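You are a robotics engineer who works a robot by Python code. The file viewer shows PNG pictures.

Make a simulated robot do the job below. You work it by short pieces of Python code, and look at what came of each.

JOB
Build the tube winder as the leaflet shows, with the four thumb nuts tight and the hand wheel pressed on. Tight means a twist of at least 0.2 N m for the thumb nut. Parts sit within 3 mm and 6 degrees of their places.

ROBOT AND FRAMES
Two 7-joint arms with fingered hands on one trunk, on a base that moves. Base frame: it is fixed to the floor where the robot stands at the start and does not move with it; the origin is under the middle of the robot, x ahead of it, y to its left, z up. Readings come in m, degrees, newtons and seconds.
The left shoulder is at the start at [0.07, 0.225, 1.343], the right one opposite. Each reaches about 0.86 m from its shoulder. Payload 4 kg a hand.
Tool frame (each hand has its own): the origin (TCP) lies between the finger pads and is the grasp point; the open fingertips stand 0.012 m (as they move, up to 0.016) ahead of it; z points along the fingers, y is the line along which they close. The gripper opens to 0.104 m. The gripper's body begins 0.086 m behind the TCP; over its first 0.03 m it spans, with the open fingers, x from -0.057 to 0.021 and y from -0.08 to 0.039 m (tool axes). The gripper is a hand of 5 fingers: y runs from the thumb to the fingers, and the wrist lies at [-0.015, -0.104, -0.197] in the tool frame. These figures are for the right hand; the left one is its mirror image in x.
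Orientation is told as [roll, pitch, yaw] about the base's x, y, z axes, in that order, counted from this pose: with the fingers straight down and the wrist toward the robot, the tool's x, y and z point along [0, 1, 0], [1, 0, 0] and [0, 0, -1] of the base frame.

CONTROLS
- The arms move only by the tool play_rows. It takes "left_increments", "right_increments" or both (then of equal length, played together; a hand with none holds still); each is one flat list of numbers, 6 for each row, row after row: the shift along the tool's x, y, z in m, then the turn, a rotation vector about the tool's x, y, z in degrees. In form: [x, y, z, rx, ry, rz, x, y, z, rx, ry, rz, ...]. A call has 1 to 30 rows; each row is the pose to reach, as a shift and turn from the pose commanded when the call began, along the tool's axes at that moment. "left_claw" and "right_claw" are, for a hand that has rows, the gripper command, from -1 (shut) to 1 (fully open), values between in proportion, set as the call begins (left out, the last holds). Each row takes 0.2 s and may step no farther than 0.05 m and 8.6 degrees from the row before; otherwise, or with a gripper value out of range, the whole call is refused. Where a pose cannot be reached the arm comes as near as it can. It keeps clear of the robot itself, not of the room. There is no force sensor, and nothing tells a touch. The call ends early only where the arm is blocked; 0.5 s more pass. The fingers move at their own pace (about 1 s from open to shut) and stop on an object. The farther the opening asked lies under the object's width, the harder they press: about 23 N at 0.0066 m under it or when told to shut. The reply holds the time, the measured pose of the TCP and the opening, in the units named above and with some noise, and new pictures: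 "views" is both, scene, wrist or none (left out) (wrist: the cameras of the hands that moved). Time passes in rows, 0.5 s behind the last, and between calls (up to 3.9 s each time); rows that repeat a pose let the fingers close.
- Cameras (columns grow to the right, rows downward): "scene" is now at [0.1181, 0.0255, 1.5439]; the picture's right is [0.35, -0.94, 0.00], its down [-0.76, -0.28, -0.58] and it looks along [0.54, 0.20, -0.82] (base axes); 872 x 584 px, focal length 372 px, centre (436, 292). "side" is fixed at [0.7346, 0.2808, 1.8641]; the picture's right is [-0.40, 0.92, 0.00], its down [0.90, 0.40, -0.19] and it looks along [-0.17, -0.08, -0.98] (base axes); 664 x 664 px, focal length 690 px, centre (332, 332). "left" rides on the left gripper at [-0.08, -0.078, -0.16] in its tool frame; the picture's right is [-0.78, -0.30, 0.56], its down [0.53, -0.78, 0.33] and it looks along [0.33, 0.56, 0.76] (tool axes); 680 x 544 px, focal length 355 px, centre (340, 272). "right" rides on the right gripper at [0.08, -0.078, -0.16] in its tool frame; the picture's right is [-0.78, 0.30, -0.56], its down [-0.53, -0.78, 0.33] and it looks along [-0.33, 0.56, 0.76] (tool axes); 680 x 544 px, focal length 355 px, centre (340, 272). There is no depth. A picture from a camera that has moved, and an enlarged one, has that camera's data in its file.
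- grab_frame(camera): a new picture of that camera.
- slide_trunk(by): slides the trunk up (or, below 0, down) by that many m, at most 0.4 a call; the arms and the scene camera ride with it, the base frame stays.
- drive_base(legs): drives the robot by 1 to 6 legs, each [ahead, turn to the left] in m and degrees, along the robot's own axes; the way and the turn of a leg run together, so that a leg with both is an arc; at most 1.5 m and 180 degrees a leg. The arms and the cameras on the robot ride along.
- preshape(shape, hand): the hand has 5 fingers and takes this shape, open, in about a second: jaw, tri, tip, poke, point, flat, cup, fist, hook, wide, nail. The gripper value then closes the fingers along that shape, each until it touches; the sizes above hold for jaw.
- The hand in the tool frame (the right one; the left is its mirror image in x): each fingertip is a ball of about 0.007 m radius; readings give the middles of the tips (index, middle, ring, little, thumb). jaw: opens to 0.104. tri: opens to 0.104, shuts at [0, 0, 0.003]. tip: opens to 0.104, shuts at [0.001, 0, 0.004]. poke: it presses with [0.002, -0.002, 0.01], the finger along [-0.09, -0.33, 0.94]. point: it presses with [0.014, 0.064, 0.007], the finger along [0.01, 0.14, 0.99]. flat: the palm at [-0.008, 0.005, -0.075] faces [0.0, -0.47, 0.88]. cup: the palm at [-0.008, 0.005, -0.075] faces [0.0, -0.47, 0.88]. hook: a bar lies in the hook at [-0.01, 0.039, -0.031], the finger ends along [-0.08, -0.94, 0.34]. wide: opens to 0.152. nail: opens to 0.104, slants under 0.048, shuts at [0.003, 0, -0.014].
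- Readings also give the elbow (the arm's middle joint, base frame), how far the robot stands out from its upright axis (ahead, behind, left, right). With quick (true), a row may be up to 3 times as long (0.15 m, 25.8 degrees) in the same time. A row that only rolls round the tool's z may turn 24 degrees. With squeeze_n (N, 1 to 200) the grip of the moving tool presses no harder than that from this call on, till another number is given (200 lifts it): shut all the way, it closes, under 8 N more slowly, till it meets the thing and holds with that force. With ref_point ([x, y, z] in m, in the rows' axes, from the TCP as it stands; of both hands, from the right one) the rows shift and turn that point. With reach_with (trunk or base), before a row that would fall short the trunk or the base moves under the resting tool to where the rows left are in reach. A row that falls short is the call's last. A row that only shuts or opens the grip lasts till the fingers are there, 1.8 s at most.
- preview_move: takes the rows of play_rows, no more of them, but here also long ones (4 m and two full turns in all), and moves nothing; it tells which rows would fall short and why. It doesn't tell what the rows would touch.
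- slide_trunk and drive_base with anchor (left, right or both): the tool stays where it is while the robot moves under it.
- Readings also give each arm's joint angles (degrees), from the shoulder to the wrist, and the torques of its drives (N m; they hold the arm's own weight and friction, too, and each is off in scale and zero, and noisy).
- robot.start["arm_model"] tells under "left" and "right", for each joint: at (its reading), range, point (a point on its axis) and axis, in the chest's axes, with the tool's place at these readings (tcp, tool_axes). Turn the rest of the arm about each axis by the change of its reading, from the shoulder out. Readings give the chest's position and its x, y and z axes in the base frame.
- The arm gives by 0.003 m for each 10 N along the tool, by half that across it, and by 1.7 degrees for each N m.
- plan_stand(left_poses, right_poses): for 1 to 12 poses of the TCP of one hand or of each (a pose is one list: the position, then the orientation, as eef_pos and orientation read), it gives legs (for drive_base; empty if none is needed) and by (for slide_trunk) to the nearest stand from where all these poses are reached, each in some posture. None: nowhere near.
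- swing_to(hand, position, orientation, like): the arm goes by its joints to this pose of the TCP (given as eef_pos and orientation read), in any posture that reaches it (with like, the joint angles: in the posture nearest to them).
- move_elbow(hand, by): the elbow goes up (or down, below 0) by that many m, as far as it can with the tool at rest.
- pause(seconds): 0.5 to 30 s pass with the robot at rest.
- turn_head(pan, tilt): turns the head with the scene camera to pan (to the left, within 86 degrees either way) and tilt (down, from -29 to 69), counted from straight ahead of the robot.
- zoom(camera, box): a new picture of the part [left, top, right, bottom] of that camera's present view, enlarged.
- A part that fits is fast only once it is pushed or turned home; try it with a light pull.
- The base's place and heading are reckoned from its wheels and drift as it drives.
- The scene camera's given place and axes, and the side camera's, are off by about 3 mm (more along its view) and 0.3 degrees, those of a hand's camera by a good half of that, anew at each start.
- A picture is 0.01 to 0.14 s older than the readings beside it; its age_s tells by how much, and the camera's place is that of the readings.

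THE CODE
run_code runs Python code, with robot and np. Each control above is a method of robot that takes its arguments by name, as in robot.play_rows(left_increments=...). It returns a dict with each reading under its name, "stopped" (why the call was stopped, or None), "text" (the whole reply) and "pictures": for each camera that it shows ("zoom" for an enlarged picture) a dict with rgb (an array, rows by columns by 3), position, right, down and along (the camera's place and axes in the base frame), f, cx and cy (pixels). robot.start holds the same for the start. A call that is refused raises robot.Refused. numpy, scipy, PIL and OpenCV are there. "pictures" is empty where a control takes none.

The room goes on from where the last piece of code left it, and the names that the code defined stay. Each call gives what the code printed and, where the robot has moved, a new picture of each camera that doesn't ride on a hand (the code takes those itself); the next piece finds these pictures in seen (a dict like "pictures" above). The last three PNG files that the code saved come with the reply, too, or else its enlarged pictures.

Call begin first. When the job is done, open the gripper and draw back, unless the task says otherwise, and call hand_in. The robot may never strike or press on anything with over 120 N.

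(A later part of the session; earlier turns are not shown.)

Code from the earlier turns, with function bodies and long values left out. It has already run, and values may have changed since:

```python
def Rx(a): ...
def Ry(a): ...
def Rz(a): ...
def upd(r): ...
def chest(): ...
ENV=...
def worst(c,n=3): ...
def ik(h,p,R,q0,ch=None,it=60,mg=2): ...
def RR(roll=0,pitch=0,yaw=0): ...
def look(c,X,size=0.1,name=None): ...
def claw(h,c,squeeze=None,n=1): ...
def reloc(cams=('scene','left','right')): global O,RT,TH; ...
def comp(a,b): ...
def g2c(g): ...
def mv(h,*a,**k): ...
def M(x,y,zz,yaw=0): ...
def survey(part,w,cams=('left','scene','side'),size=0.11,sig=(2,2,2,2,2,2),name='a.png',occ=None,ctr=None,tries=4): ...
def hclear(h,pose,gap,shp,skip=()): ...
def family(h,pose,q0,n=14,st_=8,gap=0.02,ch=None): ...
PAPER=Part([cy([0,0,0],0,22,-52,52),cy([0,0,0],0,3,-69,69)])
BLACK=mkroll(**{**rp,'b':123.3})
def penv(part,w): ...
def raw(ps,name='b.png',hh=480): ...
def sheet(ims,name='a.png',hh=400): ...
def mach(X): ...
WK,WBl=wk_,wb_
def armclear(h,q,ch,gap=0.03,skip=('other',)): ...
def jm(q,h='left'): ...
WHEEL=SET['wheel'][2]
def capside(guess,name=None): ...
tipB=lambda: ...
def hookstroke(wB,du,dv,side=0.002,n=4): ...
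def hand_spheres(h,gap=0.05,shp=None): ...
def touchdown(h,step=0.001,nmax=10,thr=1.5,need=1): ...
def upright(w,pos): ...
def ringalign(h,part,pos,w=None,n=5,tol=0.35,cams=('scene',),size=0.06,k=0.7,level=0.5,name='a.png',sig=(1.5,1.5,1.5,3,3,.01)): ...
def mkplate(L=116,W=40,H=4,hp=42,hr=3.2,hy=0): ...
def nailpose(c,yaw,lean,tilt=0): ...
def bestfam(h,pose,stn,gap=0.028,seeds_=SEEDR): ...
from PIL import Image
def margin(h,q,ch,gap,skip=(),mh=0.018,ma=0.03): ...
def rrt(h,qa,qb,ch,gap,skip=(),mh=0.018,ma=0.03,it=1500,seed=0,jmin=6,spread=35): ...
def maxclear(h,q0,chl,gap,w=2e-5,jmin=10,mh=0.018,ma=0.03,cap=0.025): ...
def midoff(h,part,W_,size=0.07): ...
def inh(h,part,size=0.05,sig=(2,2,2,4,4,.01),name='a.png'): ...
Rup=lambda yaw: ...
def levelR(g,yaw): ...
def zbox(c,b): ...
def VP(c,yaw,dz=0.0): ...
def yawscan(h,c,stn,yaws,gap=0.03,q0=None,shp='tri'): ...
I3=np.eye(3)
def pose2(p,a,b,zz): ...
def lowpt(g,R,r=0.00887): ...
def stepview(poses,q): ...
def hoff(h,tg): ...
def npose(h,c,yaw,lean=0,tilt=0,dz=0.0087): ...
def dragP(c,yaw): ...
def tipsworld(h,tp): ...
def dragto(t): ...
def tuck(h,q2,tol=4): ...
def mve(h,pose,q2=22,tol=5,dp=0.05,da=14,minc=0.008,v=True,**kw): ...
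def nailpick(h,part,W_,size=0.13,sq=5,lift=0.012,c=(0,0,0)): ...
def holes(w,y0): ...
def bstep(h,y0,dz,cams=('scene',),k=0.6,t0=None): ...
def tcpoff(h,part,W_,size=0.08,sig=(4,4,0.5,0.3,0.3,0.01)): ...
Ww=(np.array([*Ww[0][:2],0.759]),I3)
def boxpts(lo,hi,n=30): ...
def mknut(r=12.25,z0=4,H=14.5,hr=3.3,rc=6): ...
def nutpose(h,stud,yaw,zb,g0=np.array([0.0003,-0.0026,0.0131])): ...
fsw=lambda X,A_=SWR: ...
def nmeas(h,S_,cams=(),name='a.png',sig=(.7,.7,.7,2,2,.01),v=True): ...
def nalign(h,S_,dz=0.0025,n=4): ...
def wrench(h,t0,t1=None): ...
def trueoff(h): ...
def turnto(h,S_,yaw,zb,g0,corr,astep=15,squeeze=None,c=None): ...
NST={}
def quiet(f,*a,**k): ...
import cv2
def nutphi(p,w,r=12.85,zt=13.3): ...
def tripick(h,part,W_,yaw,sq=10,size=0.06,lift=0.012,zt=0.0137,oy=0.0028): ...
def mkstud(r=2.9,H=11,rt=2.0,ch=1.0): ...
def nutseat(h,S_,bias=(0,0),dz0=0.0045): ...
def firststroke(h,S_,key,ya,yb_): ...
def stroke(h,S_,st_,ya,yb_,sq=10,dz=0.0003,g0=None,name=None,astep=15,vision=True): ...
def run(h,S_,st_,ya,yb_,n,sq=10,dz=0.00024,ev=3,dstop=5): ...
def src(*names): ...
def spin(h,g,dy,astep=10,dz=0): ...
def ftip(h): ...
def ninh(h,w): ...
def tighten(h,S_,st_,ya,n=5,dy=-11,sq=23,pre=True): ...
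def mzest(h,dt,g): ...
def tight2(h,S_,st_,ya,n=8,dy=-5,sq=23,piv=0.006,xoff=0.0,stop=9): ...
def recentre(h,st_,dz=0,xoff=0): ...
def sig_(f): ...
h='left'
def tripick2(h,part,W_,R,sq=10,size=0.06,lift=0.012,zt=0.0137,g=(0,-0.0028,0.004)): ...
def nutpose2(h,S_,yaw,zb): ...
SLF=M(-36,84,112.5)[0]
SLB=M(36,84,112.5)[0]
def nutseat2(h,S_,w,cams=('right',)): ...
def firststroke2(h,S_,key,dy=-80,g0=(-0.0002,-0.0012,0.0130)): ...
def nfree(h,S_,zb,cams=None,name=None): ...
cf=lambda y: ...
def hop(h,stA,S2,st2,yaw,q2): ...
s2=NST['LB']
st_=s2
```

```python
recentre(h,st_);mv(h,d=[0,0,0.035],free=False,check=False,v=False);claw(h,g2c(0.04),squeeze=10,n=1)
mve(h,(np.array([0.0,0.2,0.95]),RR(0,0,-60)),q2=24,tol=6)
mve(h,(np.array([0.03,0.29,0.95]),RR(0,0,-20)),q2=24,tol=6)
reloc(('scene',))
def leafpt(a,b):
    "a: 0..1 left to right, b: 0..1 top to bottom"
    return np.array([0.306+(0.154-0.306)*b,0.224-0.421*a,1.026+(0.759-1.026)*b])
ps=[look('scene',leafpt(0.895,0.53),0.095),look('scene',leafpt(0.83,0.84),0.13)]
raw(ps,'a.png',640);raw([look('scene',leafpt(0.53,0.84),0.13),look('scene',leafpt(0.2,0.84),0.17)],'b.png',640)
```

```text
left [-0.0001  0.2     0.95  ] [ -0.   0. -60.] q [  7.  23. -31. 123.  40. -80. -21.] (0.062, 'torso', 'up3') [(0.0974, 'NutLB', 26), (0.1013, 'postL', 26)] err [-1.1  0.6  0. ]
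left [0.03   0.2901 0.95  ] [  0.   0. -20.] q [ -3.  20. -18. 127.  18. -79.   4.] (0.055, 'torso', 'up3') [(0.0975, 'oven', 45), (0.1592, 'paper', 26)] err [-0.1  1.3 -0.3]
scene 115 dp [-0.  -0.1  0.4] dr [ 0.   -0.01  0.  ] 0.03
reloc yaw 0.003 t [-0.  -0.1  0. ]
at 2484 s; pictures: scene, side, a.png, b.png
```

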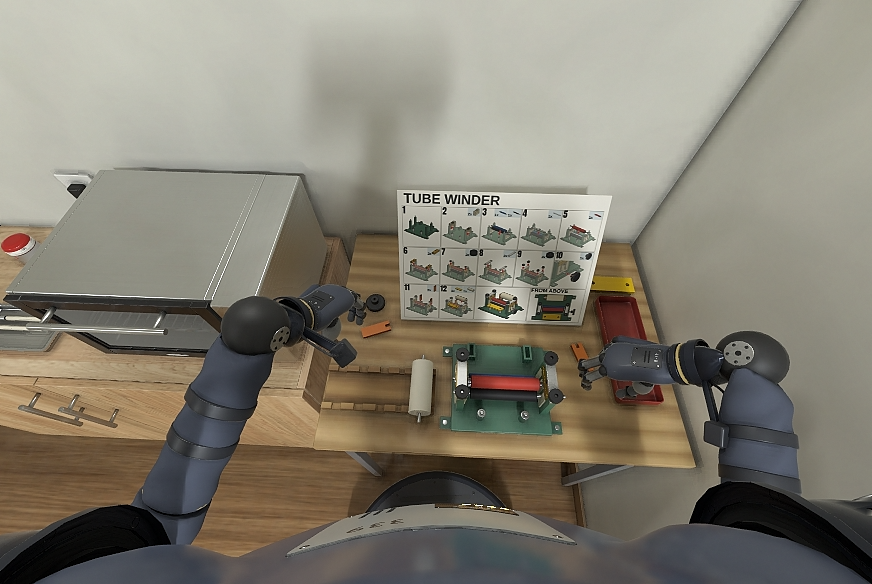

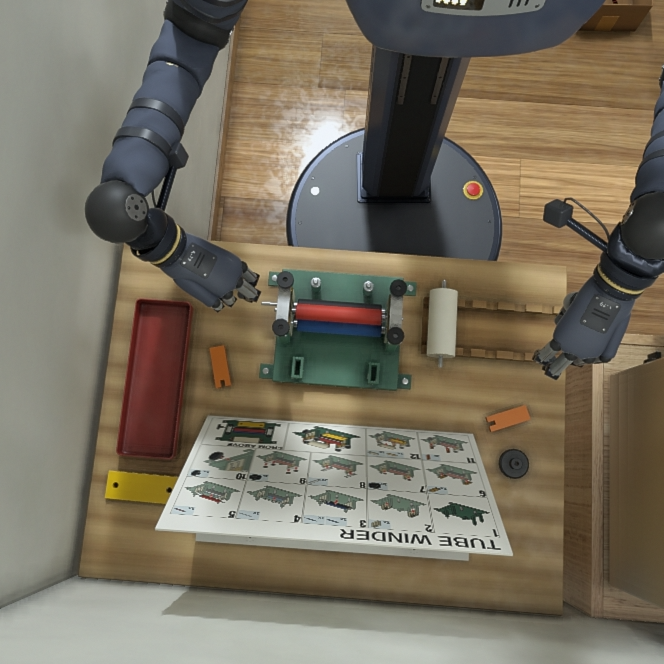

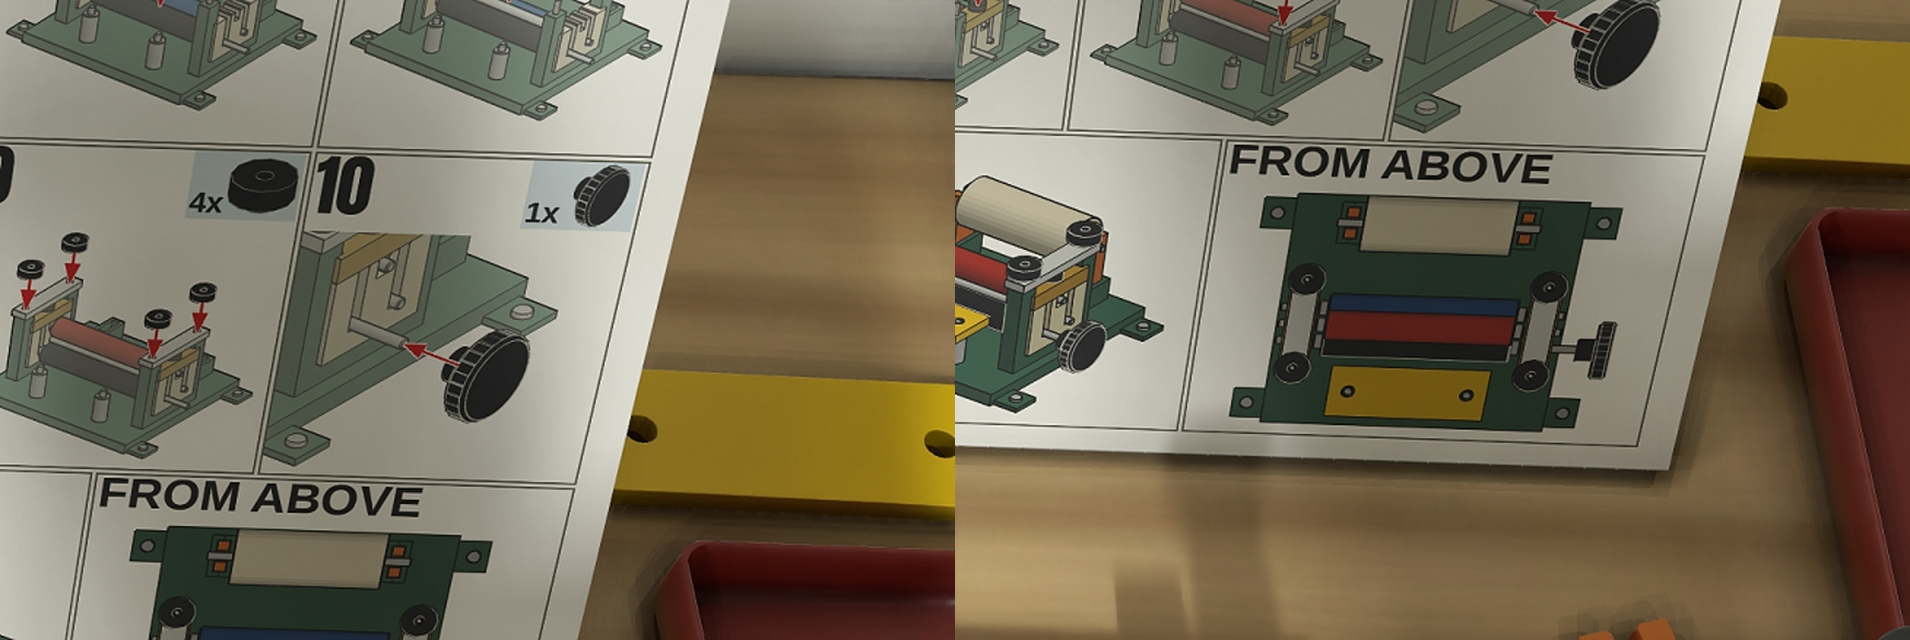

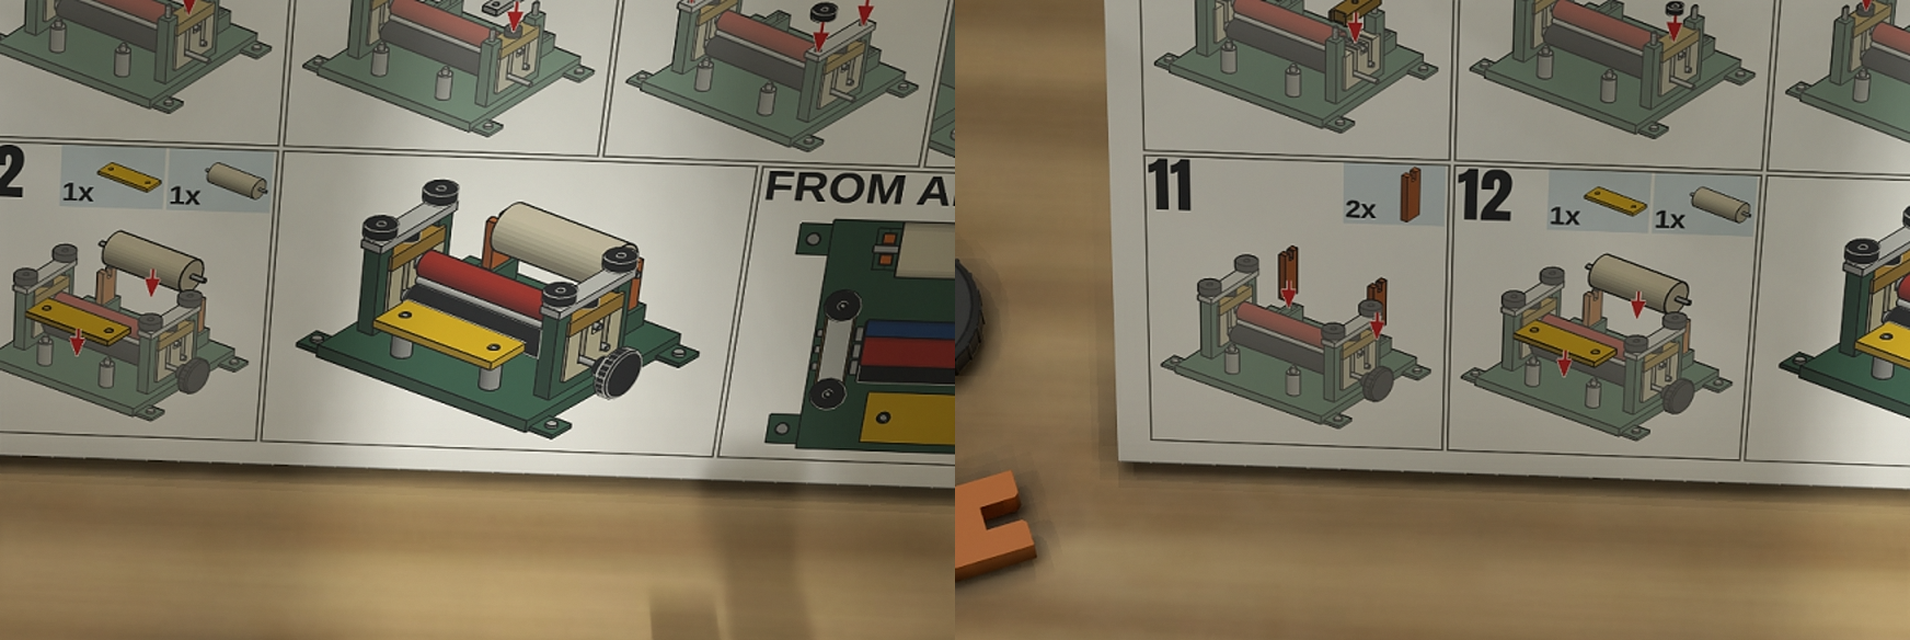

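```python
p=look('scene',leafpt(0.83,0.84),0.10)
Image.fromarray(p['rgb']).resize((p['rgb'].shape[1]*2,p['rgb'].shape[0]*2),Image.LANCZOS).save('a.png');print(p['rgb'].shape);pleaf=p
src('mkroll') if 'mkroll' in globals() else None
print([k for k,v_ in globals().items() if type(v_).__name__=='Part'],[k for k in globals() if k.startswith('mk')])
```

```text
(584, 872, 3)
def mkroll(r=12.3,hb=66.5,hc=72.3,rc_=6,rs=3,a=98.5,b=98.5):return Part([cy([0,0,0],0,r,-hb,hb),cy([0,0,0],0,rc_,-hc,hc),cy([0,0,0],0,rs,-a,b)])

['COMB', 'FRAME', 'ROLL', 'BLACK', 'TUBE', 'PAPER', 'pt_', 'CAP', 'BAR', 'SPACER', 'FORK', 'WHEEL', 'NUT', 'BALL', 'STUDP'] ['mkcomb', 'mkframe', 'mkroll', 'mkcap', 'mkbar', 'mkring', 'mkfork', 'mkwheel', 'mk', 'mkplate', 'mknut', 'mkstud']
at 2484 s; pictures: a.png
```

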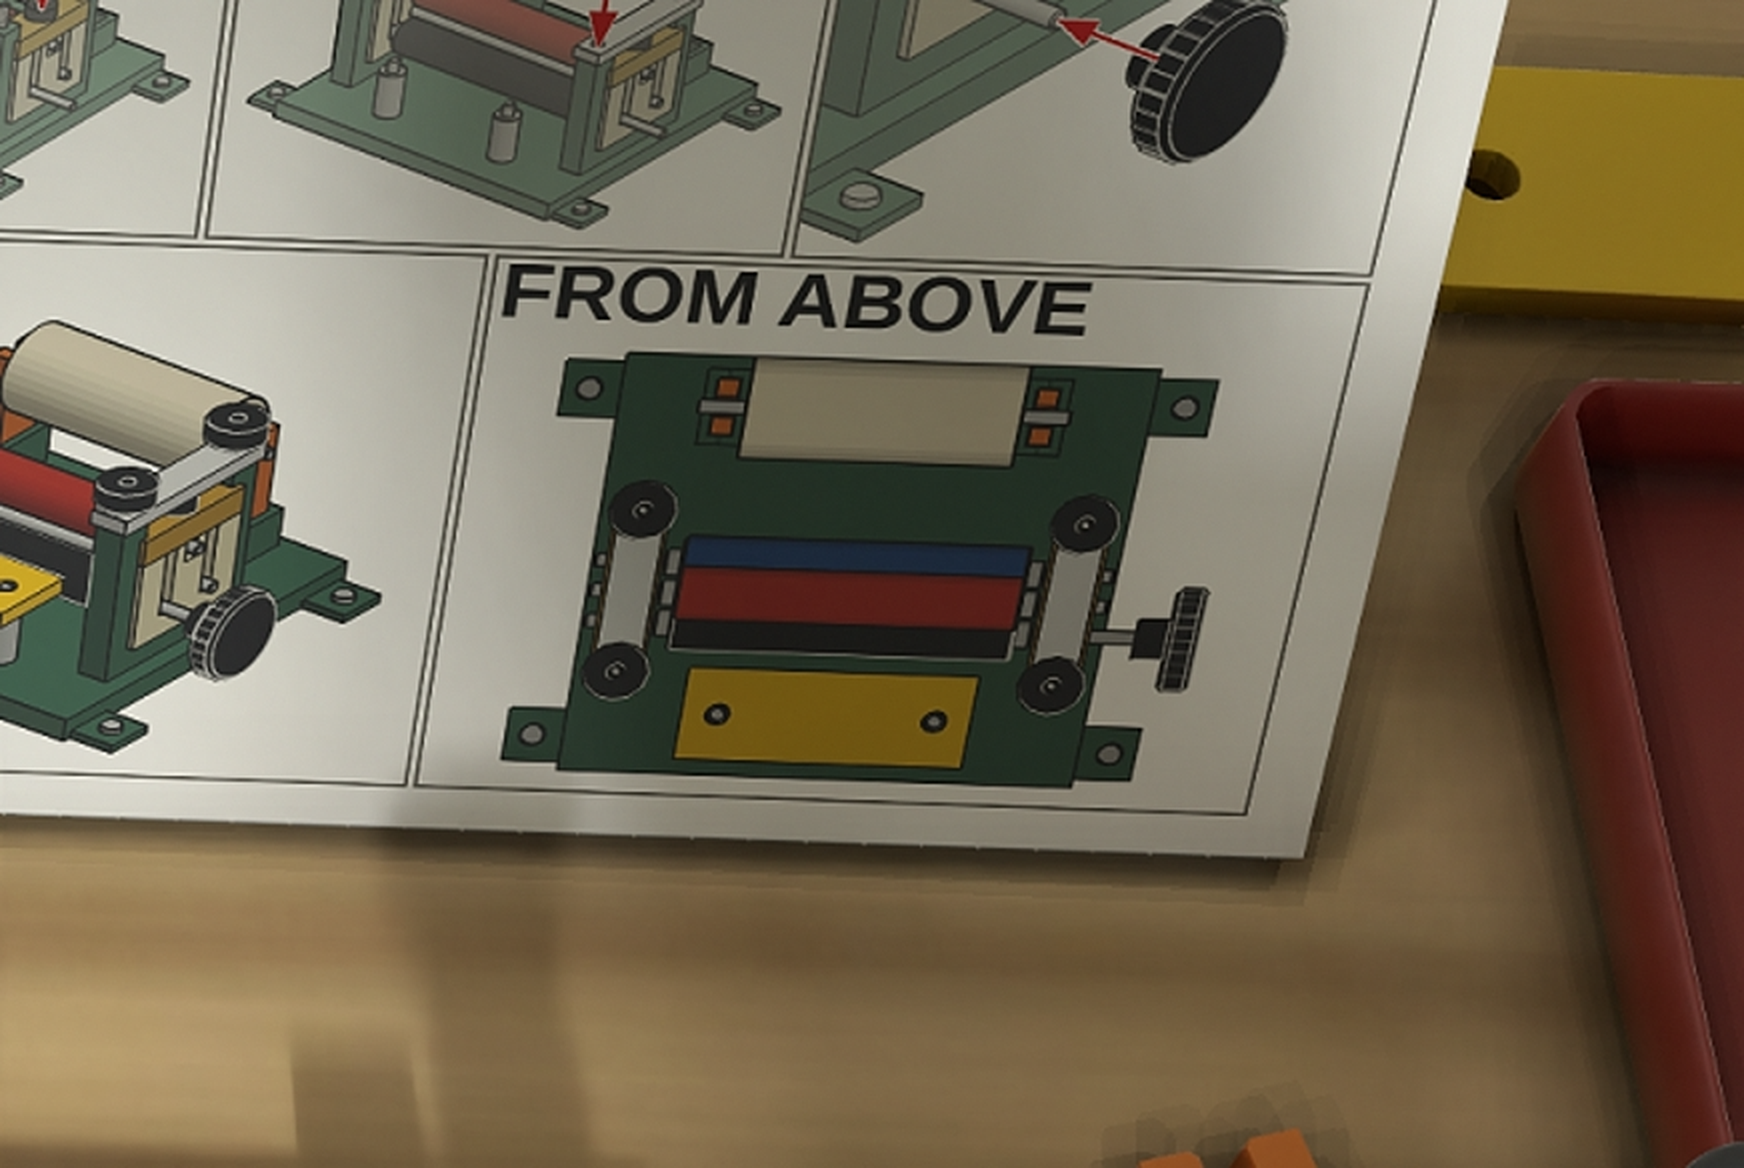

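```python
src_=np.array([(643,510),(1085,524),(615,671),(1051,685),(717,714),(933,721)],np.float32);dst_=np.array([(36,84),(36,-84),(-36,84),(-36,-84),(-54,42),(-54,-42)],np.float32)
Hh,_=cv2.findHomography(src_,dst_,0)
def lm(*p):return cv2.perspectiveTransform(np.array([p],np.float32),Hh)[0].round(1)
print('fit',lm(*src_.tolist()));print('screws',lm((590,387),(1185,408),(532,734),(1108,754)))
print('hub face',lm((1138,619),(1131,657)),'disc in',lm((1177,588),(1157,690)),'disc out',lm((1208,590),(1187,691)))
print('rollers',lm((689,536),(1030,547),(671,647),(1009,657)),'paper',lm((754,358),(1031,368),(739,457),(1013,466)),'paper shaft',lm((699,407),(1070,417)))
print('plate',lm((689,668),(979,677),(674,758),(961,768)),'forks',lm((729,386),(721,426),(1047,398),(1039,437)))
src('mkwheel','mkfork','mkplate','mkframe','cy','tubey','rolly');print(BLACK.X.min(0),BLACK.X.max(0),WK[1].round(3),mach(WK[0]),PAPER.X.min(0),PAPER.X.max(0))
```

```text
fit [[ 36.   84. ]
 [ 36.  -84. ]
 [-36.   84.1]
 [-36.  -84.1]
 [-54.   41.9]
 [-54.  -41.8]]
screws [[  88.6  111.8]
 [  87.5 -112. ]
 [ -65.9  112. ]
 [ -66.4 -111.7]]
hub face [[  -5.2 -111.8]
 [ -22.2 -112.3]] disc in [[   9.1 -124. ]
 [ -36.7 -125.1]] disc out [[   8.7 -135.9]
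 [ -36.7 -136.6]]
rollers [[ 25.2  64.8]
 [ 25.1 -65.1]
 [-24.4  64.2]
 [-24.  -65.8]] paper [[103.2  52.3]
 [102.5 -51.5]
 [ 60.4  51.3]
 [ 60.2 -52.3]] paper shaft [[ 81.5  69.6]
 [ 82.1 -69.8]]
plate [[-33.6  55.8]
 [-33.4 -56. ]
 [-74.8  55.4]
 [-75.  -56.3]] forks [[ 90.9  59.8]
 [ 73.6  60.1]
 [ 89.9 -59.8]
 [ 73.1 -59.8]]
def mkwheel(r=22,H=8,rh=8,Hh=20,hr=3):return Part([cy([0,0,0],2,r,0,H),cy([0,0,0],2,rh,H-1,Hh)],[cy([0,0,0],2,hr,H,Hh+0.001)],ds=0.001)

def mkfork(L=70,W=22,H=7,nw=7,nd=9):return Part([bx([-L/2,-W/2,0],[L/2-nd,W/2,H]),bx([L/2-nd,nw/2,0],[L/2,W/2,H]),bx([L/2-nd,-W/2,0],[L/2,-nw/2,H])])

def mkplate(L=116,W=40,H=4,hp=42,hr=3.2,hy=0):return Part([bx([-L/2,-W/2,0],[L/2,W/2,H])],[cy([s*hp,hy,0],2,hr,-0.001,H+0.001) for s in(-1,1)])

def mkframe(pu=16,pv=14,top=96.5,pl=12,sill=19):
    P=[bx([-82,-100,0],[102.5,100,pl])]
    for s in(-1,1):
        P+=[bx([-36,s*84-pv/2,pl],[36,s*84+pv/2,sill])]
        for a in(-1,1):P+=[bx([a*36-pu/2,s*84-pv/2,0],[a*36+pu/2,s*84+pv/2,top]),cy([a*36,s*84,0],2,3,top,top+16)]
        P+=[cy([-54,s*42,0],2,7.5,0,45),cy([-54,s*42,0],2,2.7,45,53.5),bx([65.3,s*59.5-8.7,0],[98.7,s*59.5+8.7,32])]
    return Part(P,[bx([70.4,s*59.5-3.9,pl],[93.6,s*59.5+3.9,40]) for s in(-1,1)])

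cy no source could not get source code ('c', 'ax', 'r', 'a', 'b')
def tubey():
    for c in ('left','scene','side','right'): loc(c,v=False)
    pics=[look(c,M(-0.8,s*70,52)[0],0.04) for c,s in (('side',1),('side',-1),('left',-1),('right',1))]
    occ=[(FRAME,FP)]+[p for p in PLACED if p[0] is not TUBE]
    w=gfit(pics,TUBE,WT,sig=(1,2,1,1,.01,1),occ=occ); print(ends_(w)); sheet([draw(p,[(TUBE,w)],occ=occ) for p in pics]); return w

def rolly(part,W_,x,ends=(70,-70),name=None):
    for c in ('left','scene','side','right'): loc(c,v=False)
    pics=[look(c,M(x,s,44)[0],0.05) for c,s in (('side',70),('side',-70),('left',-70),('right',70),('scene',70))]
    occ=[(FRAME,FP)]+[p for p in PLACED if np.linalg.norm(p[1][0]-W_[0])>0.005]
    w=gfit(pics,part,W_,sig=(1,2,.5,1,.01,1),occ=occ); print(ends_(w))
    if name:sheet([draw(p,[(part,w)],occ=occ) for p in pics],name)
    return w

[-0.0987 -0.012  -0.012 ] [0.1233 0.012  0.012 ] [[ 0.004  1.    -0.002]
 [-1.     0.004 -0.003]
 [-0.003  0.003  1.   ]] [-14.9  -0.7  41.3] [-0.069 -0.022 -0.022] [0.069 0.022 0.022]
at 2484 s; pictures: none, as the robot has not moved
```

```python
def hh(pl,pr,gl,gr,sl='tri',sr='tri'):
    A_,ra=hand_spheres('left',gl,sl);B_,rb=hand_spheres('right',gr,sr);A_=pl[0]+A_@pl[1].T;B_=pr[0]+B_@pr[1].T
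    D=np.linalg.norm(A_[:,None]-B_[None],axis=2)-ra[:,None]-rb[None];i,j=np.unravel_index(D.argmin(),D.shape);return round(float(D[i,j]),4),int(i),int(j)
Hs,Hr=hand_spheres('right',0.044,'tri')
for i,(a,b) in enumerate(zip(Hs,Hr)):print(i,(a*1000).round().astype(int).tolist(),round(b*1000),end=' | ')
print()
TL=(np.array([0,0,0.0137]),RR(0,0,0))   # left tool in the wheel's frame
def TRw(th,dz=0.0):
    "right tool in the wheel's frame: x along the hub, coming from the direction th (deg from the left's fingers)"
    a=np.array([np.cos(np.radians(th)),np.sin(np.radians(th)),0]);z_=-a;x_=np.array([0,0,1.]);R=np.c_[x_,np.cross(z_,x_),z_];return np.array([0,0,0.0058])+a*(0.004+dz),R
for th in range(0,360,15):print(th,hh(TL,TRw(th),0.042,0.042),hh(TL,TRw(th),0.042,0.062),hh(TL,TRw(th),0.058,0.042),min(hh(TL,TRw(th,d),0.042,0.062) for d in(0.01,0.02,0.03,0.04,0.06)))
```

```text
0 [-15, -104, -197] 40 | 1 [-15, -86, -173] 38 | 2 [-15, -71, -153] 34 | 3 [84, -85, -170] 23 | 4 [45, -74, -172] 12 | 5 [5, -40, -118] 19 | 6 [-17, -40, -118] 19 | 7 [-39, -40, -118] 19 | 8 [5, -12, -104] 19 | 9 [-17, -12, -104] 19 | 10 [-39, -12, -104] 19 | 11 [5, 16, -88] 19 | 12 [-17, 16, -88] 19 | 13 [-39, 16, -88] 19 | 14 [0, -30, -95] 16 | 15 [0, -41, -51] 11 | 16 [0, -36, -73] 11 | 17 [0, -40, -18] 8 | 18 [0, -41, -34] 8 | 19 [0, -29, 3] 7 | 20 [0, -35, -8] 7 | 21 [9, 27, -82] 10 | 22 [9, 38, -38] 8 | 23 [9, 32, -60] 8 | 24 [9, 34, -12] 7 | 25 [9, 36, -25] 7 | 26 [9, 29, 4] 7 | 27 [9, 31, -4] 7 | 28 [-9, 30, -78] 10 | 29 [-9, 51, -34] 8 | 30 [-9, 40, -56] 8 | 31 [-9, 41, -7] 8 | 32 [-9, 46, -20] 8 | 33 [-9, 29, 4] 7 | 34 [-9, 35, -2] 7 | 35 [-27, 25, -78] 10 | 36 [-27, 28, -31] 8 | 37 [-27, 27, -54] 8 | 38 [-27, 0, -34] 8 | 39 [-27, 14, -32] 8 | 40 [-27, -7, -52] 7 | 41 [-27, -4, -43] 7 | 42 [-44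, 22, -86] 10 | 43 [-44, 25, -39] 8 | 44 [-44, 24, -62] 8 | 45 [-44, -3, -42] 8 | 46 [-44, 11, -40] 8 | 47 [-44, -10, -60] 7 | 48 [-44, -7, -51] 7 | 
0 (0.0126, 34, 25) (0.0174, 33, 39) (0.0133, 34, 22) (0.0146, 31, 26)
15 (0.0086, 26, 20) (0.0159, 26, 20) (0.0084, 26, 18) (0.0087, 26, 19)
30 (0.0011, 26, 20) (0.0086, 26, 20) (0.0002, 26, 17) (0.0027, 26, 19)
45 (-0.0052, 26, 20) (0.0029, 26, 20) (-0.0057, 26, 17) (-0.0013, 26, 19)
60 (-0.0075, 26, 19) (-0.0027, 26, 19) (-0.0095, 26, 20) (-0.0029, 26, 19)
75 (-0.0092, 26, 19) (-0.0042, 26, 19) (-0.0063, 33, 20) (-0.0016, 34, 19)
90 (-0.0099, 19, 26) (-0.0064, 20, 26) (-0.0089, 33, 20) (-0.0037, 34, 19)
105 (-0.0098, 33, 19) (-0.0047, 20, 27) (-0.0079, 19, 27) (-0.0056, 20, 26)
120 (-0.0066, 20, 24) (-0.0016, 33, 19) (-0.0091, 19, 24) (-0.0028, 20, 26)
135 (-0.0003, 20, 24) (0.0051, 33, 19) (-0.005, 20, 25) (0.0019, 20, 26)
150 (0.0053, 20, 25) (0.0114, 20, 25) (0.0033, 20, 25) (0.008, 20, 26)
165 (0.0134, 20, 25) (0.0189, 19, 39) (0.0126, 20, 22) (0.0161, 20, 26)
180 (0.0184, 19, 38) (0.0184, 19, 38) (0.017, 19, 38) (0.0227, 19, 38)
195 (0.014, 26, 26) (0.0195, 19, 38) (0.0165, 19, 18) (0.0174, 19, 19)
210 (0.0073, 26, 26) (0.0121, 26, 26) (0.0089, 19, 18) (0.0107, 19, 19)
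225 (0.0005, 26, 26) (0.0045, 27, 26) (0.0005, 19, 17) (0.0049, 19, 19)
240 (-0.0059, 26, 26) (-0.0033, 27, 26) (-0.0054, 19, 20) (0.0009, 19, 19)
255 (-0.0092, 27, 26) (-0.0071, 27, 26) (-0.0086, 19, 20) (-0.0025, 27, 26)
270 (-0.0109, 27, 27) (-0.0046, 27, 27) (-0.0064, 26, 27) (-0.0059, 27, 26)
285 (-0.0085, 33, 26) (-0.0113, 34, 26) (-0.0101, 27, 24) (-0.0043, 31, 26)
300 (-0.0102, 34, 27) (-0.0085, 34, 27) (-0.0064, 33, 27) (-0.01, 34, 26)
315 (-0.0109, 34, 24) (-0.0047, 31, 24) (-0.0079, 33, 24) (-0.008, 31, 26)
330 (-0.0056, 31, 25) (-0.0002, 31, 25) (-0.0069, 34, 25) (-0.0033, 31, 26)
345 (0.0037, 31, 25) (0.0085, 31, 22) (0.0015, 31, 22) (0.0051, 31, 26)
at 2484 s; pictures: none, as the robot has not moved
```

```python
def hopose(c,a,b,g):
    "wheel frame: start with hub along +v and right fingers straight down (yaw 0); pitch a about v, roll b about u, yaw g"
    Rr=Rz(g)@Rx(b)@Ry(a)@RR(0,0,0);tr_=TRw(180);Rw=Rr@tr_[1].T;return np.array(c,float),Rw
qL0=np.array([5,22,-35,115,35,-65,-15.]);qR0=np.array([-10,16,15,112,35,-60,-30.])
res=[];ch=chest()
for c in ([-0.02,0.03,0.98],[0.02,0.03,1.0],[-0.02,0.08,1.02],[0.03,0.08,1.02],[0.03,-0.02,1.0]):
  for a in(0,-20,-40,-60):
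    for b in(0,20,40):
      for g in(-10,10,30):
        Wh=hopose(c,a,b,g);pl=comp(Wh,TL);pr=comp(Wh,TRw(180))
        ql,el=ik('left',*pl,qL0,ch);qr,er=ik('right',*pr,qR0,ch)
        if el>1e-3 or er>1e-3:continue
        cl=armclear('left',ql,ch);cr=armclear('right',qr,ch);hl=worst(hclear('left',pl,0.044,'tri',('other',)),1)[0];hr=worst(hclear('right',pr,0.06,'tri',('other',)),1)[0]
        sc=min(cl[0],cr[0],hl[0],hr[0],0.06)*1000+min(jm(ql,'left'),jm(qr,'right'),30)
        res.append((round(sc),c,a,b,g,ql.round().astype(int).tolist(),qr.round().astype(int).tolist(),cl,cr,hl[:2],hr[:2]))
res.sort(key=lambda r:-r[0])
for r in res[:14]:print(r)
```

```text
(-46, [0.03, 0.08, 1.02], -60, 0, 10, [-21, -11, -10, 118, 47, -54, 50], [-39, -6, -22, 121, 25, 16, -43], (-0.055, 'torso', 'up5'), (-0.058, 'torso', 'fore3'), (0.0918, 'NutLB'), (0.1056, 'NutLB'))
(-48, [-0.02, 0.08, 1.02], -60, 0, 10, [-31, -9, -11, 124, 49, -52, 46], [-47, -1, -27, 123, 25, 23, -45], (-0.05, 'torso', 'fore3'), (-0.062, 'torso', 'fore4'), (0.0926, 'NutLF'), (0.1055, 'NutLF'))
(-60, [-0.02, 0.03, 0.98], -60, 0, 10, [-31, -13, -16, 114, 49, -45, 38], [-44, 10, -24, 118, 35, 31, -44], (-0.07, 'torso', 'up5'), (-0.004, 'torso', 'fore4'), (0.0455, 'NutLF'), (0.0756, 'NutLF'))
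(-64, [-0.02, 0.03, 0.98], -60, 40, -10, [-14, -14, -29, 123, 3, -81, 50], [-45, -9, -23, 111, 38, 45, -17], (-0.073, 'torso', 'up5'), (-0.069, 'torso', 'fore2'), (0.0889, 'NutLB'), (0.0781, 'NutLF'))
(-64, [0.03, -0.02, 1.0], 0, 20, -10, [12, -21, -23, 99, 19, -110, 110], [-14, -14, 3, 141, 1, -86, 10], (-0.053, 'torso', 'up4'), (-0.066, 'torso', 'up5'), (0.0893, 'NutLB'), (0.1275, 'NutRB'))
(-70, [0.03, -0.02, 1.0], -20, 40, 10, [7, -21, -42, 107, -10, -107, 119], [-25, -10, 19, 134, 49, -64, -8], (-0.072, 'torso', 'up5'), (-0.041, 'torso', 'up5'), (0.1082, 'NutLB'), (0.1243, 'NutRB'))
(-72, [0.02, 0.03, 1.0], -60, 40, -10, [-5, -15, -27, 120, 5, -85, 52], [-42, -14, -20, 114, 38, 37, -19], (-0.078, 'torso', 'up5'), (-0.08, 'torso', 'fore1'), (0.1096, 'NutLB'), (0.0989, 'NutLB'))
(-74, [0.02, 0.03, 1.0], -60, 0, 10, [-24, -16, -15, 114, 44, -49, 44], [-40, 6, -20, 121, 36, 22, -44], (-0.081, 'torso', 'up5'), (-0.013, 'torso', 'fore4'), (0.0656, 'NutLB'), (0.0965, 'NutLB'))
(-74, [0.03, 0.08, 1.02], -60, 20, 10, [-19, -16, -15, 127, 17, -69, 58], [-38, -3, -24, 120, 40, 20, -36], (-0.081, 'torso', 'up5'), (-0.049, 'torso', 'fore4'), (0.1166, 'NutLB'), (0.1097, 'NutLB'))
(-77, [0.03, -0.02, 1.0], -20, 40, 30, [6, -21, -48, 107, -18, -108, 142], [-17, 4, 19, 126, 66, -75, -13], (-0.079, 'torso', 'up5'), (0.016, 'torso', 'up3'), (0.1103, 'NutLB'), (0.1235, 'NutRB'))
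(-79, [-0.02, 0.03, 0.98], -60, 20, -10, [-16, -9, -20, 118, 31, -71, 47], [-48, -14, -20, 112, 25, 41, -27], (-0.049, 'torso', 'up5'), (-0.088, 'torso', 'fore2'), (0.0705, 'postL'), (0.0729, 'NutLF'))
(-79, [-0.02, 0.08, 1.02], -60, 20, 10, [-29, -15, -18, 134, 17, -66, 55], [-44, 3, -29, 122, 40, 28, -37], (-0.087, 'torso', 'fore3'), (-0.052, 'torso', 'fore4'), (0.117, 'NutLF'), (0.1094, 'NutLF'))
(-79, [0.03, -0.02, 1.0], -60, 20, -10, [-6, -17, -22, 110, 24, -72, 51], [-43, -14, -12, 118, 30, 28, -27], (-0.085, 'torso', 'up5'), (-0.074, 'torso', 'fore1'), (0.0908, 'NutLB'), (0.1133, 'NutRB'))
(-84, [0.03, -0.02, 1.0], 0, 0, -10, [8, -21, -12, 94, 36, -103, 100], [-12, -18, -11, 138, -29, -90, 6], (-0.064, 'torso', 'up5'), (-0.086, 'torso', 'up5'), (0.0773, 'NutLB'), (0.1284, 'NutRB'))
at 2484 s; pictures: none, as the robot has not moved
```

```python
import time
def armbest(h,pose,seeds,ch,gap=0.04):
    best=(-999,None,None)
    for s in seeds:
        q,e=ik(h,*pose,np.array(s,float),ch)
        if e>1e-3:continue
        for i,q_ in family(h,pose,q,n=5,st_=14,gap=gap,ch=ch):
            c=armclear(h,q_,ch,gap);sc=min(c[0],0.06)*1000+min(jm(q_,h),30)
            if sc>best[0]:best=(round(sc),q_.round().astype(int).tolist(),c)
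        if best[0]>80:break
    return best
SL_=[[10,35,-45,115,30,-55,0],[10,45,-50,110,-20,-50,70]];SR_=[[-10,25,25,112,35,-50,-30],[-20,25,10,112,60,-10,-60]]
t_=time.time();res=[]
for c in ([0.0,0.06,1.0],[0.05,0.1,1.0]):
  for a in(-15,-40,-65):
    for b in(-20,0,20,40):
      for g in(25,45,65):
        Wh=hopose(c,a,b,g);pl=comp(Wh,TL);pr=comp(Wh,TRw(180))
        hl=worst(hclear('left',pl,0.044,'tri',('other',)),1)[0];hr=worst(hclear('right',pr,0.06,'tri',('other',)),1)[0]
        if min(hl[0],hr[0])<0.03:continue
        br=armbest('right',pr,SR_,ch)
        if br[0]<40:continue
        bl=armbest('left',pl,SL_,ch);res.append((min(bl[0],br[0]),c,a,b,g,bl,br,hl[:2],hr[:2]))
res.sort(key=lambda r:-r[0]);print(time.time()-t_)
for r in res[:14]:print(r)
```

```text
10.465198993682861
(89, [0.05, 0.1, 1.0], -15, 40, 65, (89, [85, 7, -111, 115, 61, -80, -107], (0.092, 'torso', 'up3')), (90, [13, 22, -18, 103, 81, -77, -15], (0.066, 'torso', 'up3')), (0.1002, 'NutLB'), (0.1142, 'NutLB'))
(83, [0.0, 0.06, 1.0], -15, 40, 65, (83, [76, 1, -105, 116, 56, -92, -102], (0.077, 'torso', 'up3')), (89, [2, 21, -7, 113, 80, -84, -17], (0.059, 'torso', 'up3')), (0.0971, 'NutLF'), (0.122, 'NutLF'))
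(81, [0.05, 0.1, 1.0], -15, 20, 65, (81, [88, 3, -126, 123, 34, -79, -81], (0.086, 'torso', 'fore6')), (89, [11, 25, -22, 115, 66, -72, -17], (0.07, 'torso', 'up3')), (0.0857, 'NutLB'), (0.1109, 'NutLB'))
(80, [0.05, 0.1, 1.0], -65, -20, 25, (83, [-8, 21, -45, 101, 50, 15, 82], (0.053, 'torso', 'up3')), (80, [-10, 31, -50, 114, 70, 36, -81], (0.05, 'rwall', 'up6')), (0.0605, 'NutLB'), (0.0834, 'NutLB'))
(79, [0.05, 0.1, 1.0], -65, 20, 25, (79, [16, 32, -66, 125, -15, -57, 149], (0.07, 'torso', 'fore4')), (80, [-8, 32, -54, 112, 77, 46, -46], (0.05, 'rwall', 'up6')), (0.1068, 'NutLB'), (0.0881, 'NutLB'))
(77, [0.05, 0.1, 1.0], -65, 40, 25, (77, [22, 22, -65, 127, -4, -85, 131], (0.065, 'torso', 'up3')), (80, [-7, 32, -56, 112, 82, 50, -30], (0.05, 'rwall', 'up6')), (0.1154, 'NutLB'), (0.0966, 'NutLB'))
(73, [0.05, 0.1, 1.0], -15, -20, 65, (77, [38, 22, -108, 111, -45, -81, -97], (0.047, 'torso', 'fore5')), (73, [4, 28, -35, 131, 23, -61, -20], (0.071, 'rwall', 'up6')), (0.0469, 'NutLF'), (0.1071, 'NutLB'))
(71, [0.05, 0.1, 1.0], -65, 0, 25, (71, [-8, 24, -44, 116, -24, -22, 147], (0.046, 'torso', 'fore4')), (80, [-11, 31, -50, 113, 71, 40, -62], (0.05, 'torso', 'fore4')), (0.0823, 'NutLB'), (0.0835, 'NutLB'))
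(69, [0.05, 0.1, 1.0], -15, 20, 25, (69, [19, 24, -51, 124, 28, -79, 163], (0.069, 'torso', 'up3')), (73, [0, 25, -31, 131, 15, -61, 34], (0.066, 'torso', 'up3')), (0.0902, 'NutLB'), (0.111, 'NutLB'))
(68, [0.05, 0.1, 1.0], -15, 0, 65, (68, [36, 22, -95, 122, -19, -85, -118], (0.046, 'torso', 'fore6')), (79, [7, 25, -25, 125, 46, -68, -20], (0.067, 'torso', 'up3')), (0.071, 'NutLB'), (0.1085, 'NutLB'))
(68, [0.05, 0.1, 1.0], -65, -20, 45, (85, [11, 24, -80, 100, 97, 62, 46], (0.055, 'torso', 'fore3')), (68, [-14, 33, -34, 112, 6, 21, -9], (0.038, 'rwall', 'up6')), (0.0572, 'NutLB'), (0.0835, 'NutLB'))
(59, [0.0, 0.06, 1.0], -65, 40, 25, (59, [25, 18, -77, 128, -11, -94, 140], (0.043, 'torso', 'fore4')), (60, [-26, 31, -41, 117, 64, 42, -19], (0.033, 'torso', 'fore5')), (0.1077, 'NutLB'), (0.0949, 'NutLF'))
(59, [0.05, 0.1, 1.0], -15, 0, 25, (81, [-1, 23, -36, 121, 34, -53, 143], (0.058, 'torso', 'up3')), (59, [3, 19, -41, 133, -6, -75, 28], (0.048, 'torso', 'up3')), (0.0775, 'NutLB'), (0.1084, 'NutLB'))
(56, [0.0, 0.06, 1.0], -15, 20, 25, (56, [13, 19, -56, 129, 17, -84, 167], (0.051, 'torso', 'up3')), (62, [-18, 21, -18, 140, 19, -61, 20], (0.058, 'torso', 'up3')), (0.0859, 'NutLF'), (0.1127, 'NutLF'))
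at 2484 s; pictures: none, as the robot has not moved
```

```python
def armbest(h,pose,seeds,ch,gap=0.04,ok=lambda q:q[5]<-22):
    best=(-999,None,None)
    for s in seeds:
        q,e=ik(h,*pose,np.array(s,float),ch)
        if e>1e-3:continue
        for i,q_ in family(h,pose,q,n=6,st_=11,gap=gap,ch=ch):
            if not ok(q_):continue
            c=armclear(h,q_,ch,gap);sc=min(c[0],0.06)*1000+min(jm(q_,h),30)
            if sc>best[0]:best=(round(sc),q_.round().astype(int).tolist(),c)
        if best[0]>80:break
    return best
SL_=[[0,25,-40,120,30,-53,130]];SR_=[[-5,25,-10,125,25,-55,10]]
t_=time.time();res=[]
for c in ([0.05,0.1,0.97],[0.05,0.05,0.97],[0.09,0.1,1.0],[0.09,0.04,1.0],[0.05,0.0,0.96]):
  for a in(-10,-25,-40):
    for b in(-10,5,20,35):
      for g in(5,15,25,35):
        Wh=hopose(c,a,b,g);pl=comp(Wh,TL);pr=comp(Wh,TRw(180))
        hl=worst(hclear('left',pl,0.044,'tri',('other',)),1)[0];hr=worst(hclear('right',pr,0.06,'tri',('other',)),1)[0]
        if min(hl[0],hr[0])<0.03:continue
        br=armbest('right',pr,SR_,ch)
        if br[0]<55:continue
        bl=armbest('left',pl,SL_,ch);res.append((min(bl[0],br[0]),c,a,b,g,bl,br,hl[:2],hr[:2]))
res.sort(key=lambda r:-r[0]);print(time.time()-t_)
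for r in res[:14]:print(r)
```

```text
18.262258529663086
(81, [0.09, 0.1, 1.0], -10, -10, 15, (90, [30, 39, -66, 104, 78, -24, 130], (0.086, 'oven', 'fore4')), (81, [29, 21, -61, 123, -7, -94, 48], (0.07, 'torso', 'up3')), (0.0816, 'NutLB'), (0.1117, 'NutLB'))
(81, [0.09, 0.1, 1.0], -40, 20, 25, (84, [18, 24, -53, 120, 12, -68, 148], (0.069, 'torso', 'up3')), (81, [-10, 24, -31, 123, -18, -28, 53], (0.062, 'torso', 'up3')), (0.1052, 'NutLB'), (0.0997, 'NutLB'))
(79, [0.05, 0.1, 0.97], -10, -10, 15, (90, [20, 39, -61, 106, 74, -24, 126], (0.094, 'oven', 'fore5')), (79, [19, 21, -62, 125, -16, -93, 48], (0.06, 'torso', 'up3')), (0.0436, 'NutLB'), (0.0808, 'NutLB'))
(79, [0.09, 0.1, 1.0], -10, -10, 25, (90, [7, 27, -40, 110, 53, -38, 138], (0.07, 'torso', 'up3')), (79, [31, 27, -62, 125, 0, -86, 45], (0.085, 'torso', 'up3')), (0.0776, 'NutLB'), (0.1117, 'NutLB'))
(79, [0.09, 0.1, 1.0], -10, 5, 5, (90, [46, 39, -74, 104, 77, -41, 136], (0.112, 'oven', 'fore4')), (79, [22, 22, -53, 125, -6, -90, 59], (0.065, 'torso', 'up3')), (0.0942, 'NutLB'), (0.1137, 'NutLB'))
(79, [0.09, 0.1, 1.0], -25, -10, 15, (90, [18, 35, -54, 106, 59, -24, 126], (0.093, 'torso', 'up3')), (79, [14, 22, -57, 125, -28, -78, 46], (0.06, 'torso', 'up3')), (0.078, 'NutLB'), (0.1031, 'NutLB'))
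(79, [0.09, 0.1, 1.0], -25, 35, 15, (84, [34, 20, -56, 114, 32, -90, 148], (0.073, 'torso', 'up3')), (79, [-6, 24, -29, 125, 2, -41, 55], (0.062, 'torso', 'up3')), (0.114, 'NutLB'), (0.1101, 'NutLB'))
(78, [0.09, 0.1, 1.0], -10, 5, 15, (90, [18, 26, -42, 110, 53, -60, 139], (0.075, 'torso', 'up3')), (78, [24, 28, -54, 126, 3, -82, 55], (0.082, 'torso', 'up3')), (0.092, 'NutLB'), (0.1132, 'NutLB'))
(78, [0.09, 0.1, 1.0], -10, 5, 25, (82, [11, 22, -39, 115, 39, -61, 150], (0.06, 'torso', 'up3')), (78, [22, 30, -49, 126, 11, -74, 43], (0.072, 'rwall', 'up6')), (0.0894, 'NutLB'), (0.1131, 'NutLB'))
(78, [0.09, 0.1, 1.0], -10, 20, 15, (85, [23, 20, -43, 113, 43, -81, 147], (0.065, 'torso', 'up3')), (78, [14, 29, -40, 126, 12, -68, 52], (0.071, 'rwall', 'up6')), (0.1005, 'NutLB'), (0.115, 'NutLB'))
(78, [0.09, 0.1, 1.0], -10, 35, 5, (83, [39, 19, -54, 107, 48, -92, 147], (0.078, 'torso', 'up3')), (78, [3, 25, -32, 126, 10, -59, 61], (0.067, 'torso', 'up3')), (0.1124, 'NutLB'), (0.1175, 'NutLB'))
(78, [0.09, 0.1, 1.0], -25, 20, 25, (78, [21, 23, -50, 119, 23, -75, 154], (0.067, 'torso', 'up3')), (78, [-1, 26, -32, 126, 8, -47, 38], (0.069, 'torso', 'up3')), (0.1039, 'NutLB'), (0.1065, 'NutLB'))
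(77, [0.05, 0.1, 0.97], -10, -10, 25, (90, [5, 32, -48, 111, 49, -28, 142], (0.083, 'torso', 'up3')), (77, [21, 27, -63, 127, -9, -85, 44], (0.075, 'torso', 'up3')), (0.042, 'NutLB'), (0.0807, 'NutLB'))
(77, [0.05, 0.1, 0.97], -25, 20, 25, (77, [13, 24, -51, 122, 17, -71, 155], (0.065, 'torso', 'up3')), (77, [-10, 25, -31, 127, 2, -42, 37], (0.063, 'torso', 'fore4')), (0.0661, 'NutLB'), (0.0753, 'NutLB'))
at 2484 s; pictures: none, as the robot has not moved
```

```python
SH=np.array([M(-14.9+0.1,-124,41.3)[0]])[0];print('shaft end',SH, WK[0]+WK[1]@[0.1233,0,0])
for yaw,lean in((0,0),(0,15),(0,30),(0,45),(30,40)):
    R=Rx(lean)@RR(0,0,yaw);P_=(SH+[0,-0.022,0.004],R);print(yaw,lean,R[:,2].round(2),armbest('right',P_,[[-10,20,5,115,20,-55,10]],chest()),worst(hclear('right',P_,0.044 if lean==0 else 0.0,'tri' if lean==0 else 'poke',('other',)),3))
Ww=survey(WHEEL,Ww,cams=('scene','side','left'),size=0.08,sig=(3,3,.3,.01,.01,.01),name='b.png',occ=[]);ENV['wheel']=penv(WHEEL,Ww)
h='left';claw(h,g2c(0.058),n=1);Rp=RR(0,0,-15)
print(worst(hclear(h,(Ww[0]+[0,0,0.0137],Rp),0.058,'tri',('other','table','wheel')),3))
mve(h,(Ww[0]+[-0.02,0,0.13],Rp),q2=16,tol=6)
mve(h,(Ww[0]+[0,0,0.055],Rp),q2=14,tol=6,minc=0.005)
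d=tcpoff(h,WHEEL,Ww,size=0.08)
```

```text
shaft end [-0.0229 -0.1235  0.7993] [-0.023  -0.1236  0.7989]
0 0 [ 0.  0. -1.] (89, [-32, 24, -4, 115, 2, -45, 26], (0.066, 'rwall', 'up6')) [(0.0222, 'black', 26), (0.0323, 'postR', 11), (0.0325, 'blue', 26)]
0 15 [ 0.    0.26 -0.97] (90, [-34, 21, 6, 111, 33, -40, 5], (0.06, 'torso', 'up3')) [(0.0122, 'black', 26), (0.036, 'table', 26), (0.0407, 'red', 24)]
0 30 [ 0.    0.5  -0.87] (90, [-33, 24, 9, 103, 65, -37, -12], (0.061, 'rwall', 'up6')) [(0.0117, 'black', 26), (0.0367, 'table', 26), (0.0394, 'tray', 43)]
0 45 [ 0.    0.71 -0.71] (74, [-27, 15, 21, 92, 84, -54, -31], (0.044, 'rwall', 'fore6')) [(0.0114, 'black', 26), (0.0289, 'tray', 46), (0.0338, 'table', 43)]
30 40 [ 0.    0.64 -0.77] (48, [-18, 10, 30, 82, 86, -76, -66], (0.018, 'rwall', 'fore6')) [(0.0117, 'black', 26), (0.0161, 'rwall', 0), (0.0362, 'tray', 45)]
gfit [194.  290.  758.7] [0. 0. 0.] scores [0.62, 0.61, 0.61, 0.61] final 0.61
[(0.0213, 'orangeL', 20), (0.0373, 'leaf', 11), (0.0666, 'oven', 0)]
left [0.174  0.29   0.8889] [  0.   0. -15.] q [ 16.  12. -21.  92.  16. -66.   2.] (0.041, 'torso', 'up3') [(0.0421, 'leaf', 26), (0.0824, 'oven', 7)] err [-0.2 -0.   1.2]
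left [0.1941 0.2902 0.8139] [  0.   0. -15.] q [ 20.  13. -27.  75.  18. -51.   3.] (0.042, 'oven', 'fore4') [(0.0314, 'wheel', 26), (0.04, 'leaf', 23)] err [0.1 1.9 1.2]
gfit [193.8 289.7 758.7] [-0.11  0.2  -0.  ] scores [0.58, 0.58, 0.58, 0.58, 0.58, 0.57] final 0.58
true-cmd [0.4 0.1 0.5]
tcp-part [ 0.4  0.3 55.6] [0.1 1.9 1.2]
at 2491 s; pictures: scene, side, b.png, a.png
```

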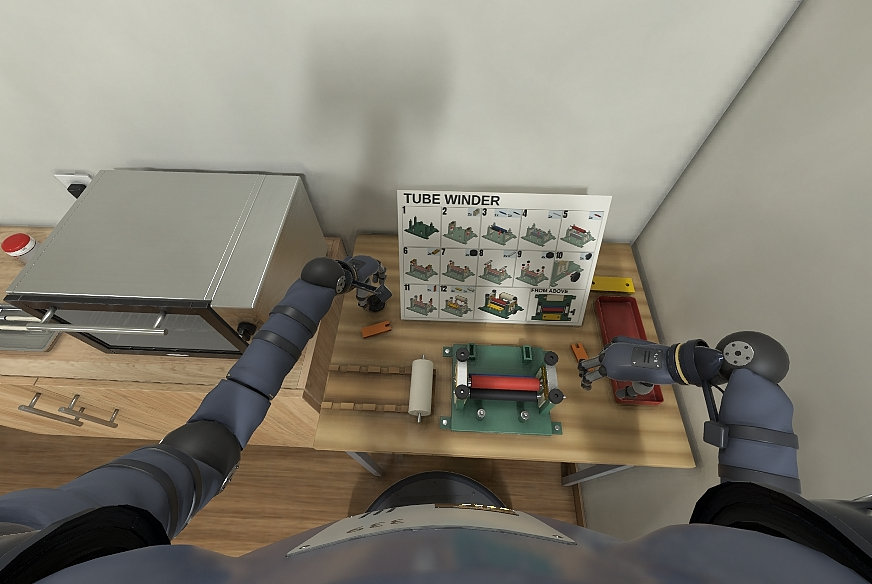

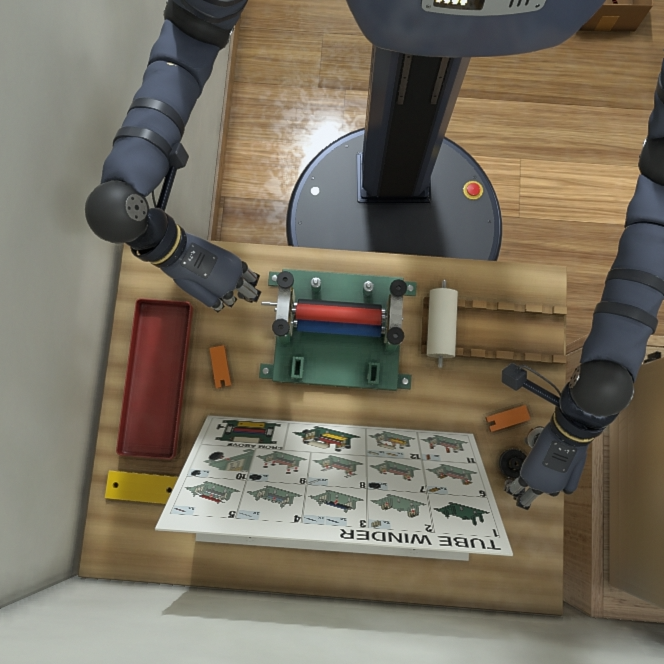

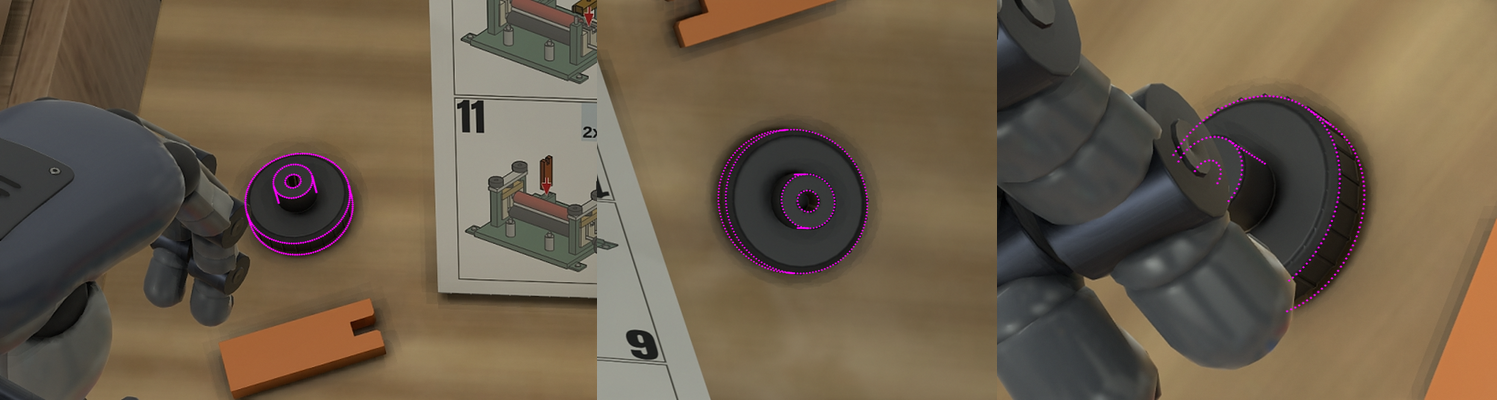

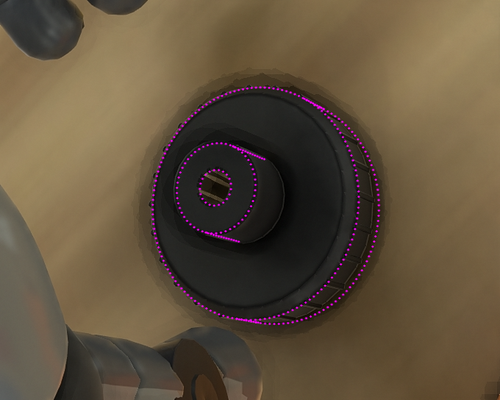

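```python
ps=[look('left',Ww[0]+[0,0,0.0234],0.02),look('side',Ww[0]+[0,0,0.0234],0.03),look('right',SH,0.03),look('side',SH,0.03)]
ims=[np.clip((p['rgb'].astype(float)/255)**0.6*255,0,255) for p in ps[:2]]+[p['rgb'] for p in ps[2:]]
sheet(ims[:2],'a.png',600);sheet(ims[2:],'b.png',600)
```

```text
at 2491 s; pictures: a.png, b.png
```

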